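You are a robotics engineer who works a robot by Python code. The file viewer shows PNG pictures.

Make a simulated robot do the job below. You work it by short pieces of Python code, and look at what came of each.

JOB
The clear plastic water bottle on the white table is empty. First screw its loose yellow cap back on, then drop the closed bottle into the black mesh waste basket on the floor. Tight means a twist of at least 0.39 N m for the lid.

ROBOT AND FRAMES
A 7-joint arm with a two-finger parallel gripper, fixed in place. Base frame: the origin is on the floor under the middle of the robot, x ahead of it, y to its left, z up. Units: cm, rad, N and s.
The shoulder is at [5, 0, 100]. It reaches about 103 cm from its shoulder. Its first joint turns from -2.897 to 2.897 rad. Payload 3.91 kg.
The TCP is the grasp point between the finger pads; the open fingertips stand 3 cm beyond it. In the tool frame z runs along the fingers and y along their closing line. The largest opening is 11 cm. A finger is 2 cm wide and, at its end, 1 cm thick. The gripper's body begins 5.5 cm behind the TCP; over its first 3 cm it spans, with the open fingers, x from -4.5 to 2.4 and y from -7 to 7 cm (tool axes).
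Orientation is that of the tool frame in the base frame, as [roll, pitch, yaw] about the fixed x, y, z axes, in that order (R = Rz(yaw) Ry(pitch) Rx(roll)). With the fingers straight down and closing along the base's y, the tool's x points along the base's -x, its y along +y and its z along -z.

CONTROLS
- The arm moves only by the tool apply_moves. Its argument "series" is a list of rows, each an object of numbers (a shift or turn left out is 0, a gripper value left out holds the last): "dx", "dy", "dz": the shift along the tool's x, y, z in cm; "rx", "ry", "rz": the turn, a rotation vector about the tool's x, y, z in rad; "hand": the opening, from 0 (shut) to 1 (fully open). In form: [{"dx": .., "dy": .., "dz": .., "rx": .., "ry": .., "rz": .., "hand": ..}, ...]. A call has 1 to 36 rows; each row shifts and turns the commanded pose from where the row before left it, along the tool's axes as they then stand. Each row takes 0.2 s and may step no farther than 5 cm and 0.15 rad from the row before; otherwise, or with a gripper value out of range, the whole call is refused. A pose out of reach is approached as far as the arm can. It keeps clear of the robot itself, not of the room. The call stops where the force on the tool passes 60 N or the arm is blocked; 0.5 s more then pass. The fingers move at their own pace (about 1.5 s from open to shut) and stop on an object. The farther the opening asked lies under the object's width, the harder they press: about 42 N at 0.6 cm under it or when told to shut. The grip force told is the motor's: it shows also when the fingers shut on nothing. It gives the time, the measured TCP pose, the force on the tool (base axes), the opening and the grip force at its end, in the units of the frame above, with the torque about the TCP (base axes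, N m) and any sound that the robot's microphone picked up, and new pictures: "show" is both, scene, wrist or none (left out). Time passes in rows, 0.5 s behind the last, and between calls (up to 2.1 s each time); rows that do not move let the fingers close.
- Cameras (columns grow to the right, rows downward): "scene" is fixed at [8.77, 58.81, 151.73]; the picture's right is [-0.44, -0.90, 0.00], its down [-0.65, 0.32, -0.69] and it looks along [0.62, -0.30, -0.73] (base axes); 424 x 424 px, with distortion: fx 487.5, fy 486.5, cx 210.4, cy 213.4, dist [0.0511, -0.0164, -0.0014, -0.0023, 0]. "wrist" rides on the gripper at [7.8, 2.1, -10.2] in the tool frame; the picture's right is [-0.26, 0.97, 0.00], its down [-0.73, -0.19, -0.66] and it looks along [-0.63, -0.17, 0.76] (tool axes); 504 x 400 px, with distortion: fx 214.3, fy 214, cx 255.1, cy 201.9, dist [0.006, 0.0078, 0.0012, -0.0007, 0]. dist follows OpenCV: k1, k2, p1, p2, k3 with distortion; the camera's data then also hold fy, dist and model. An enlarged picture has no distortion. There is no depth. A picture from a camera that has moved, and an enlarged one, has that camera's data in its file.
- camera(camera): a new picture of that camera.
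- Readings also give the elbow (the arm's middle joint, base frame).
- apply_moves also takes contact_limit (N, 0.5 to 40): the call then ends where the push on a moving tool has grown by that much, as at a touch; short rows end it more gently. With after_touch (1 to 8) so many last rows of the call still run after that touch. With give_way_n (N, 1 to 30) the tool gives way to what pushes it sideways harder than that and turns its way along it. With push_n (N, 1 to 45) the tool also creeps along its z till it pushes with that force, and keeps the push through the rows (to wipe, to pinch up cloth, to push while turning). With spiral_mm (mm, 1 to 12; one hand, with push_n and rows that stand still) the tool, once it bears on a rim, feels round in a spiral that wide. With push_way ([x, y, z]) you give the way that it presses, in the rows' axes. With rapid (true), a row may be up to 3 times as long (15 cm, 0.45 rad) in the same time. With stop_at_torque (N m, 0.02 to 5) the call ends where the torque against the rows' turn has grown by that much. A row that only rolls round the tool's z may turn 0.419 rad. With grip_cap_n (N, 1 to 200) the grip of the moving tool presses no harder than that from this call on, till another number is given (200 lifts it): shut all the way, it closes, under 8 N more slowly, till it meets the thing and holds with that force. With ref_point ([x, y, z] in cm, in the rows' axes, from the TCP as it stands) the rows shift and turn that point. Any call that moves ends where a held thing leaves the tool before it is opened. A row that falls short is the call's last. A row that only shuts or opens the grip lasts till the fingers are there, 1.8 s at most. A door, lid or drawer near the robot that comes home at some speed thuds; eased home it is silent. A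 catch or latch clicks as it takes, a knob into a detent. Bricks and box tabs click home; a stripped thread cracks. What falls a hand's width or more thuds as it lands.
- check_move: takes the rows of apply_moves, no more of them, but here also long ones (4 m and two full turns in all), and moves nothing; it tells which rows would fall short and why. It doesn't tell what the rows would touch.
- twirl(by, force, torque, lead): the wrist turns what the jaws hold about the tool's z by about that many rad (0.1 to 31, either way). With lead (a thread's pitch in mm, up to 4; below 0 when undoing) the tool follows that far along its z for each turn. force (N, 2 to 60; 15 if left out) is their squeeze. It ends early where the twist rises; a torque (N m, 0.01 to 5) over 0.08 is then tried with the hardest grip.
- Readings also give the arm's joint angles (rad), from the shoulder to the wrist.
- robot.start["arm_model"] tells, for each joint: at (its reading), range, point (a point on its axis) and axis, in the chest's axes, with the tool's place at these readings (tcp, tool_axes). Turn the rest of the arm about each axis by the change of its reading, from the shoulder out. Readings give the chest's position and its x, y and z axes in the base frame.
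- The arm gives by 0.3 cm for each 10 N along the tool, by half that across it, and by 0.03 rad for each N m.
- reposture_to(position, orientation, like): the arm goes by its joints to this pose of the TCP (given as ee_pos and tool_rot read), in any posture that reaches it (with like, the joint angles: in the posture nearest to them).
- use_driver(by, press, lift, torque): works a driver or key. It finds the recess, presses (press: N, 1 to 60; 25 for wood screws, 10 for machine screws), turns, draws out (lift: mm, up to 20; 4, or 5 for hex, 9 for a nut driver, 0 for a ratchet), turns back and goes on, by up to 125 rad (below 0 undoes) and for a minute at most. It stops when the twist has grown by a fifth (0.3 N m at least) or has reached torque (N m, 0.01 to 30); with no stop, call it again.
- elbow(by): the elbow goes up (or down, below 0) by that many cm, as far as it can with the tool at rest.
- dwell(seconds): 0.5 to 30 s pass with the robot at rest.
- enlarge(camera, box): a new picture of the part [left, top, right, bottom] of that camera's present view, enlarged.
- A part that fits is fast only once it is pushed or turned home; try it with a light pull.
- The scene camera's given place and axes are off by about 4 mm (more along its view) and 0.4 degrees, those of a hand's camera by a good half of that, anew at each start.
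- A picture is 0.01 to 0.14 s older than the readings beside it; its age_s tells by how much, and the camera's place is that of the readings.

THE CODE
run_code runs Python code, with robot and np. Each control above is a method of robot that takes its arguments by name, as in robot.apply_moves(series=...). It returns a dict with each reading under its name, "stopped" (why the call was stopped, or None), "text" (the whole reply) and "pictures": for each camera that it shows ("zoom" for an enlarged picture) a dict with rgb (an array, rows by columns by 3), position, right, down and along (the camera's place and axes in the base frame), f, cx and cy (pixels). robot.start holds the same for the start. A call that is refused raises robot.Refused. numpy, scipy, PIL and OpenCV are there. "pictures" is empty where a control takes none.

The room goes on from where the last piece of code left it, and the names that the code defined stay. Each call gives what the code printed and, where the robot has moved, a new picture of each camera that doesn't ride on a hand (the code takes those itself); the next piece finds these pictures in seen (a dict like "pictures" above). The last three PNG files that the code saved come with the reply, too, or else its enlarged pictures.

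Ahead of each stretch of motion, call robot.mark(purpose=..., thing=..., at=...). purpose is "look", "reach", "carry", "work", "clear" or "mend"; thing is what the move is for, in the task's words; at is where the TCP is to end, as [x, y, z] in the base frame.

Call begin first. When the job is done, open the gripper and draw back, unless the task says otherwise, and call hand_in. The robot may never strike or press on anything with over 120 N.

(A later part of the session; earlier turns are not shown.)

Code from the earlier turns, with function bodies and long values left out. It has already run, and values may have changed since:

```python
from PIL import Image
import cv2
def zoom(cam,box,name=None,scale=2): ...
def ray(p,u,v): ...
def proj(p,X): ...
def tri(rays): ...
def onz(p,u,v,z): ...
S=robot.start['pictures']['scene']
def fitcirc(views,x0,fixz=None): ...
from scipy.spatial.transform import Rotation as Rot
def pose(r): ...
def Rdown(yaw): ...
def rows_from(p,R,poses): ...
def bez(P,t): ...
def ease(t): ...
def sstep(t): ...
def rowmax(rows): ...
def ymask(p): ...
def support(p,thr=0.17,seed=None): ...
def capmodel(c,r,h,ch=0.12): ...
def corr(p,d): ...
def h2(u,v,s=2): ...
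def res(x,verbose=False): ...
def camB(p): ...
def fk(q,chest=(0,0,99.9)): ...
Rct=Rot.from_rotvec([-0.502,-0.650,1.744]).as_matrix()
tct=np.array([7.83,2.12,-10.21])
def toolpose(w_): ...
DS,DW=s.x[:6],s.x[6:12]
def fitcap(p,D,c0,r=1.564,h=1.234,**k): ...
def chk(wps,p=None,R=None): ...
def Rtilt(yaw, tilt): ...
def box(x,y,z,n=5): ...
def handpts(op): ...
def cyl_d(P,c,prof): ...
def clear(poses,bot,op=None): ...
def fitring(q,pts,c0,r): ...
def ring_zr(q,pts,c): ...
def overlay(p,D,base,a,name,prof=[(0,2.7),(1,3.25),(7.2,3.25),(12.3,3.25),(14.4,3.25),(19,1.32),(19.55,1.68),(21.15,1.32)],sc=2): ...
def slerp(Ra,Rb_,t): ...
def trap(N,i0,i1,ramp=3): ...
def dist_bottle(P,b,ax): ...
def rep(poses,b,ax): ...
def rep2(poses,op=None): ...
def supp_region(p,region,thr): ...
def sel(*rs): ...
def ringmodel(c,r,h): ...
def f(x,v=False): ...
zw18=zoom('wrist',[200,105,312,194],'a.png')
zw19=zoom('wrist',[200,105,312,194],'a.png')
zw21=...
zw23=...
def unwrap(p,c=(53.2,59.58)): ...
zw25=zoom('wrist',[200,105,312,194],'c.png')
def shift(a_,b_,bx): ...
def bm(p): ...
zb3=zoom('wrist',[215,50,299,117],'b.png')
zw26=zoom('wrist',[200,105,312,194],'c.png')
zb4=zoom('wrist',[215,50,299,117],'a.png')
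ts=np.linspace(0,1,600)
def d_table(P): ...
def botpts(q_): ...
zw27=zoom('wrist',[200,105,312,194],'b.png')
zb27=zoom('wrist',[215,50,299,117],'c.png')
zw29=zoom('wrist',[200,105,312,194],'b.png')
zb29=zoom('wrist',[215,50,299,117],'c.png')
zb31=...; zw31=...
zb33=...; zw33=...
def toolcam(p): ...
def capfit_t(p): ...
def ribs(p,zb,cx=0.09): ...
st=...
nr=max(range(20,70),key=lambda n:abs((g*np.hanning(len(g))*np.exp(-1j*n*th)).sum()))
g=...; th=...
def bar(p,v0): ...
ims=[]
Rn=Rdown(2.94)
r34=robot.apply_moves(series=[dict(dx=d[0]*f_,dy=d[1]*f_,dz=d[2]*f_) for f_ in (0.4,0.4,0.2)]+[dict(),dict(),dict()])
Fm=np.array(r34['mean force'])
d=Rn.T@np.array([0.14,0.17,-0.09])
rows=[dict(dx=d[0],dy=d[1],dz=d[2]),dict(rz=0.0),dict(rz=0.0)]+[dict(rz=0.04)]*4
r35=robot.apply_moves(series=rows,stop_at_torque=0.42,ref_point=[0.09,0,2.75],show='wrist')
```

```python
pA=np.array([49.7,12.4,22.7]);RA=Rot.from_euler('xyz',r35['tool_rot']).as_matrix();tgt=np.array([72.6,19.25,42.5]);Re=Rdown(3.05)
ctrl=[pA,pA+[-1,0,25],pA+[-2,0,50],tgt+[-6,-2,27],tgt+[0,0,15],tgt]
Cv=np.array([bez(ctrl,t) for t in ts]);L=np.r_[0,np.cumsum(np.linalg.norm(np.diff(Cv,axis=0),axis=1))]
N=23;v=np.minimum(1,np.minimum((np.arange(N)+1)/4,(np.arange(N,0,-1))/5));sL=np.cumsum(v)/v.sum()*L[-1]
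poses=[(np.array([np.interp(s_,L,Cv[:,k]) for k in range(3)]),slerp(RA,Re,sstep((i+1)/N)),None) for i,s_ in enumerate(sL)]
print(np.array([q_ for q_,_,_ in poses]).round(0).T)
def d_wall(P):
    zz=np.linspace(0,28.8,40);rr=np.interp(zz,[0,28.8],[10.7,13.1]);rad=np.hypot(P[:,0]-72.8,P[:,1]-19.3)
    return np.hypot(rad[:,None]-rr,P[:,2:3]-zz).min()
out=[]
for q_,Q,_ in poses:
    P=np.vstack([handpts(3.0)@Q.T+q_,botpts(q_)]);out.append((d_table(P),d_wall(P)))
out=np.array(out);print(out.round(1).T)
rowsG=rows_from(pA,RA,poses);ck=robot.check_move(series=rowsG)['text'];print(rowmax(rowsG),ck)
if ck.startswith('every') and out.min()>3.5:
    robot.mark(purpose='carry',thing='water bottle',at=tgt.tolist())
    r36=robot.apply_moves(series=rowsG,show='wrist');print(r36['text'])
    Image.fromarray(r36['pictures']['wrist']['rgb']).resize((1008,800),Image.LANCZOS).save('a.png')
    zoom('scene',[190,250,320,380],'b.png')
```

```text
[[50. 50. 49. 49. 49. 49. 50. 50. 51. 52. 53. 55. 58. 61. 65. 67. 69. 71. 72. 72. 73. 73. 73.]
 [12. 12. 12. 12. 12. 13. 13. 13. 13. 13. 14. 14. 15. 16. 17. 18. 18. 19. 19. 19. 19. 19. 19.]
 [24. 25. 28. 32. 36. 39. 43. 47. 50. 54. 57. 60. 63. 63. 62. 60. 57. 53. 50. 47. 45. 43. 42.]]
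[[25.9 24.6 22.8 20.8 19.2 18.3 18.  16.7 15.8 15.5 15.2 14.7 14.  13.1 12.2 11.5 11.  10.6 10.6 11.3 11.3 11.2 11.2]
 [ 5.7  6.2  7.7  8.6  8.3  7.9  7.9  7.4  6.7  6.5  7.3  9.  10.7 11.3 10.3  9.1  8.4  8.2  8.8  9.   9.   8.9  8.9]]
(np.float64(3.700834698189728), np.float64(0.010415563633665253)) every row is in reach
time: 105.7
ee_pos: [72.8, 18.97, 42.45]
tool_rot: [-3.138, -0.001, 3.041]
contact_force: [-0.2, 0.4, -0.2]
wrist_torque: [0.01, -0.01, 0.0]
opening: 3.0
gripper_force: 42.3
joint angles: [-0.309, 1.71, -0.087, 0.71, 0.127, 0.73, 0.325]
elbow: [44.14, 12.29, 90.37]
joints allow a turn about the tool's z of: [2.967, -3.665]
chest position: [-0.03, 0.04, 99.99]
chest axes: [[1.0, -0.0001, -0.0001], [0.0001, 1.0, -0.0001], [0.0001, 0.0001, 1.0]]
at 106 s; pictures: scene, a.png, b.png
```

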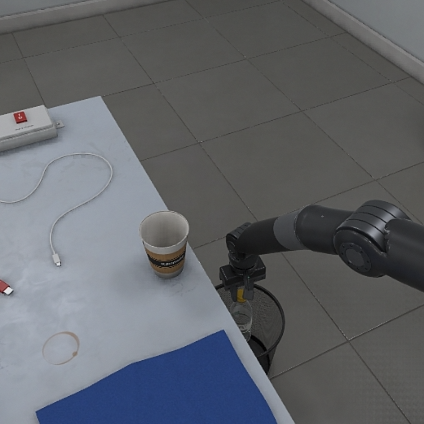

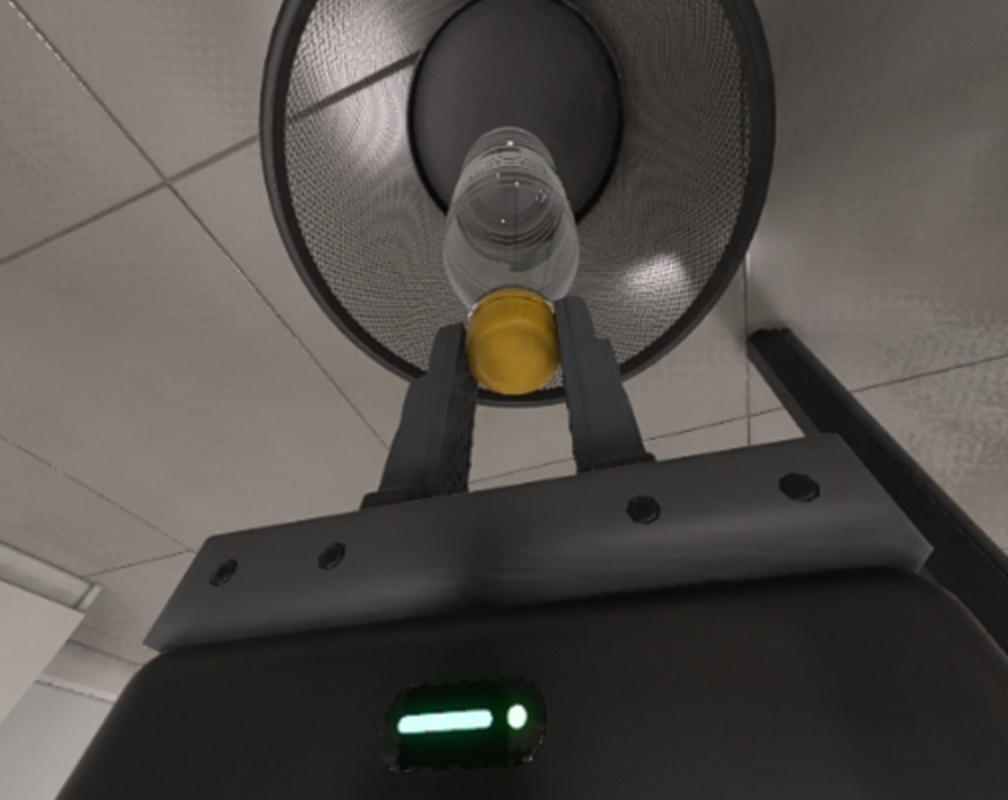

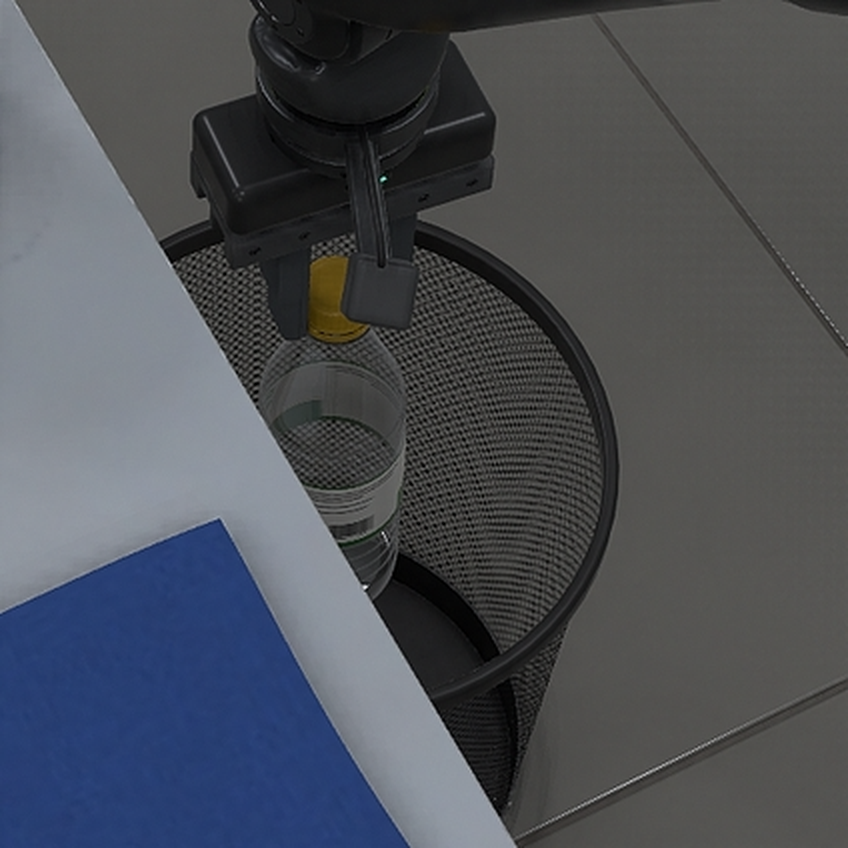

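```python
pA=np.array([72.8,19.0,42.45]);RA=Rdown(3.041);tgt=np.array([63,16,62.])
robot.mark(purpose='clear',thing='water bottle',at=tgt.tolist())
ro=robot.apply_moves(series=[dict(hand=0.55)]);print(ro['text'])
N=10;ctrl=[pA,pA+[-1,0,10],tgt]
poses=[(bez(ctrl,0.7*sstep(i/N)+0.3*i/N),RA,min(1,0.55+0.45*i/6)) for i in range(1,N+1)]
r37=robot.apply_moves(series=rows_from(pA,RA,poses),show='wrist');print(r37['text'])
Image.fromarray(r37['pictures']['wrist']['rgb']).resize((1008,800),Image.LANCZOS).save('a.png')
u,v=proj(r37['pictures']['wrist'],np.array([72.8,19.3,8]))[0]
zend=zoom('wrist',[int(u-70),max(0,int(v-55)),int(u+70),max(0,int(v-55))+111],'b.png')
Sn=robot.camera(camera='scene')['pictures']['scene']
Image.fromarray(np.hstack([S['rgb'],Sn['rgb']])).resize((1696,848),Image.LANCZOS).save('c.png')
```

```text
time: 106.7
ee_pos: [72.82, 18.96, 42.43]
tool_rot: [-3.138, -0.004, 3.051]
contact_force: [-0.7, 0.8, -0.5]
mean force: [0.07, -0.02, -0.21]
wrist_torque: [0.01, -0.02, -0.02]
opening: 6.02
gripper_force: 0.1
joint angles: [-0.307, 1.71, -0.086, 0.709, 0.124, 0.73, 0.318]
elbow: [44.39, 12.26, 90.13]
joints allow a turn about the tool's z of: [2.967, -3.665]
chest position: [-0.03, 0.04, 99.99]
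chest axes: [[1.0, -0.0001, -0.0001], [0.0001, 1.0, -0.0001], [0.0001, 0.0001, 1.0]]
heard: thud
time: 109.1
ee_pos: [62.78, 16.4, 62.13]
tool_rot: [-3.139, 0.002, 3.051]
contact_force: [0.7, 0.7, 0.1]
wrist_torque: [0.03, -0.03, 0.02]
opening: 10.96
gripper_force: 0.1
joint angles: [-0.323, 1.072, -0.065, 1.611, 0.124, 0.464, 0.271]
elbow: [41.7, 12.2, 116.54]
joints allow a turn about the tool's z of: [3.491, -4.189]
chest position: [-0.03, 0.04, 99.99]
chest axes: [[1.0, -0.0001, -0.0001], [0.0001, 1.0, -0.0001], [0.0001, 0.0001, 1.0]]
at 110 s; pictures: scene, a.png, b.png, c.png
```

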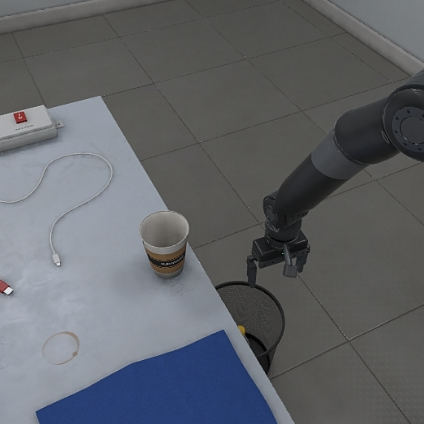

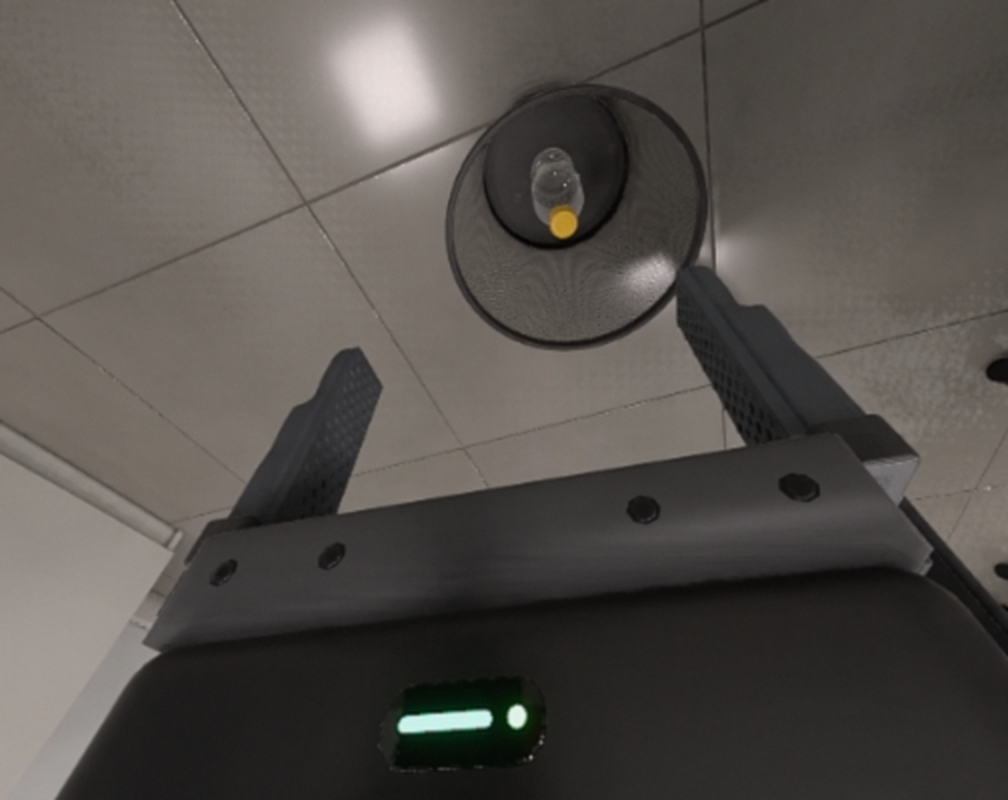

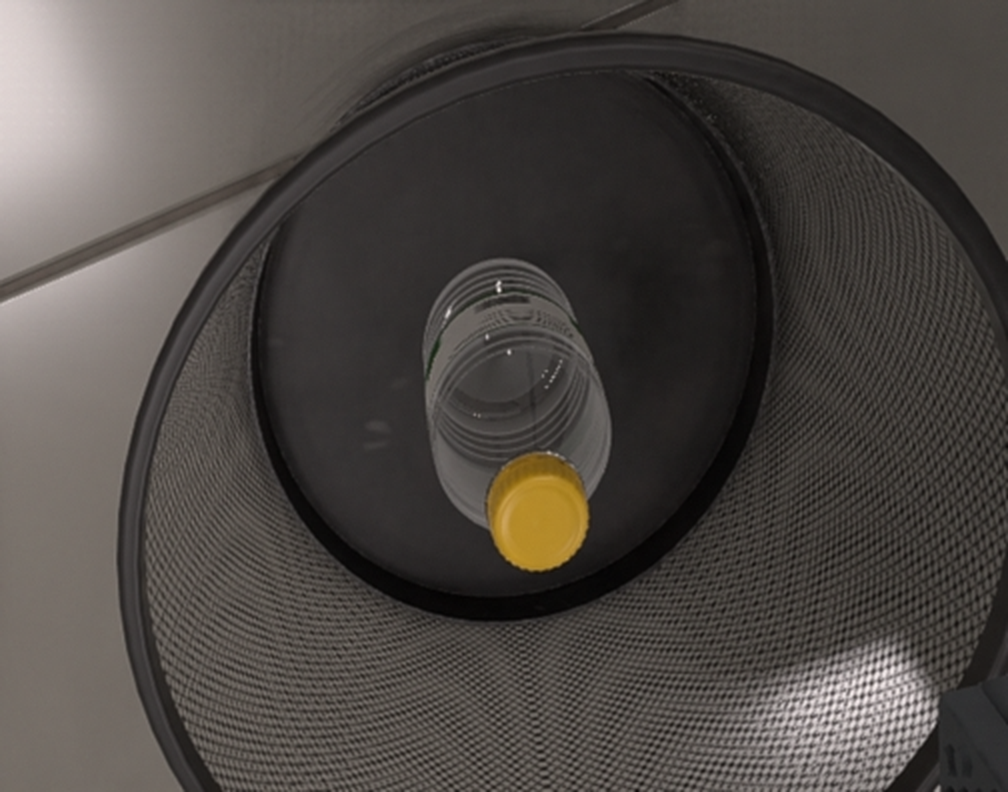

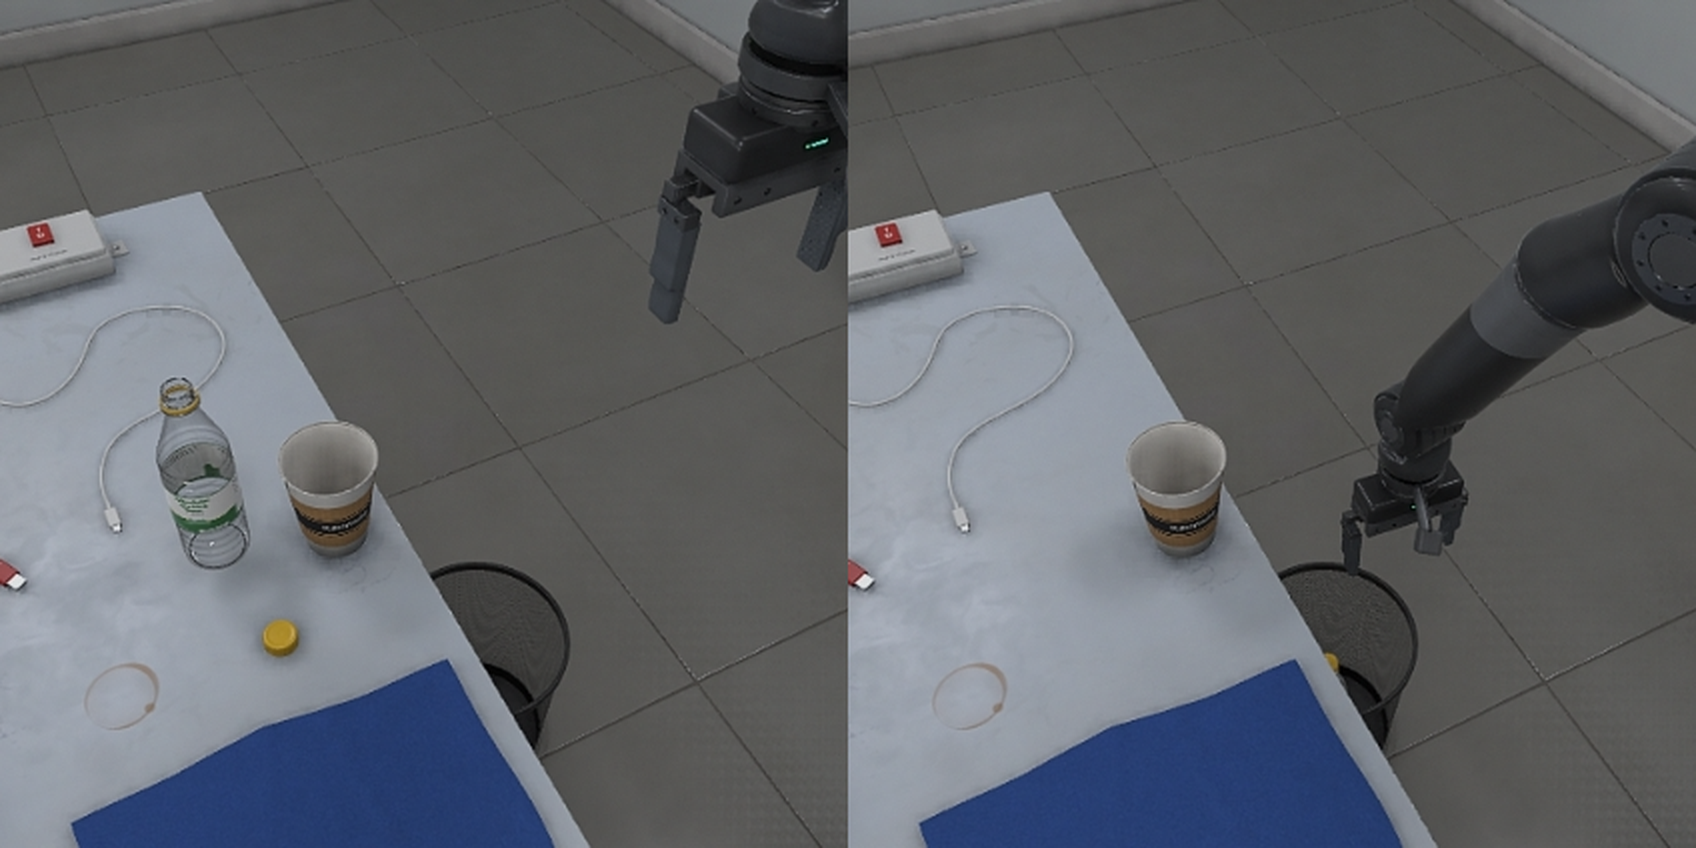

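Request:
hand_in()

```text
Handed in.
```

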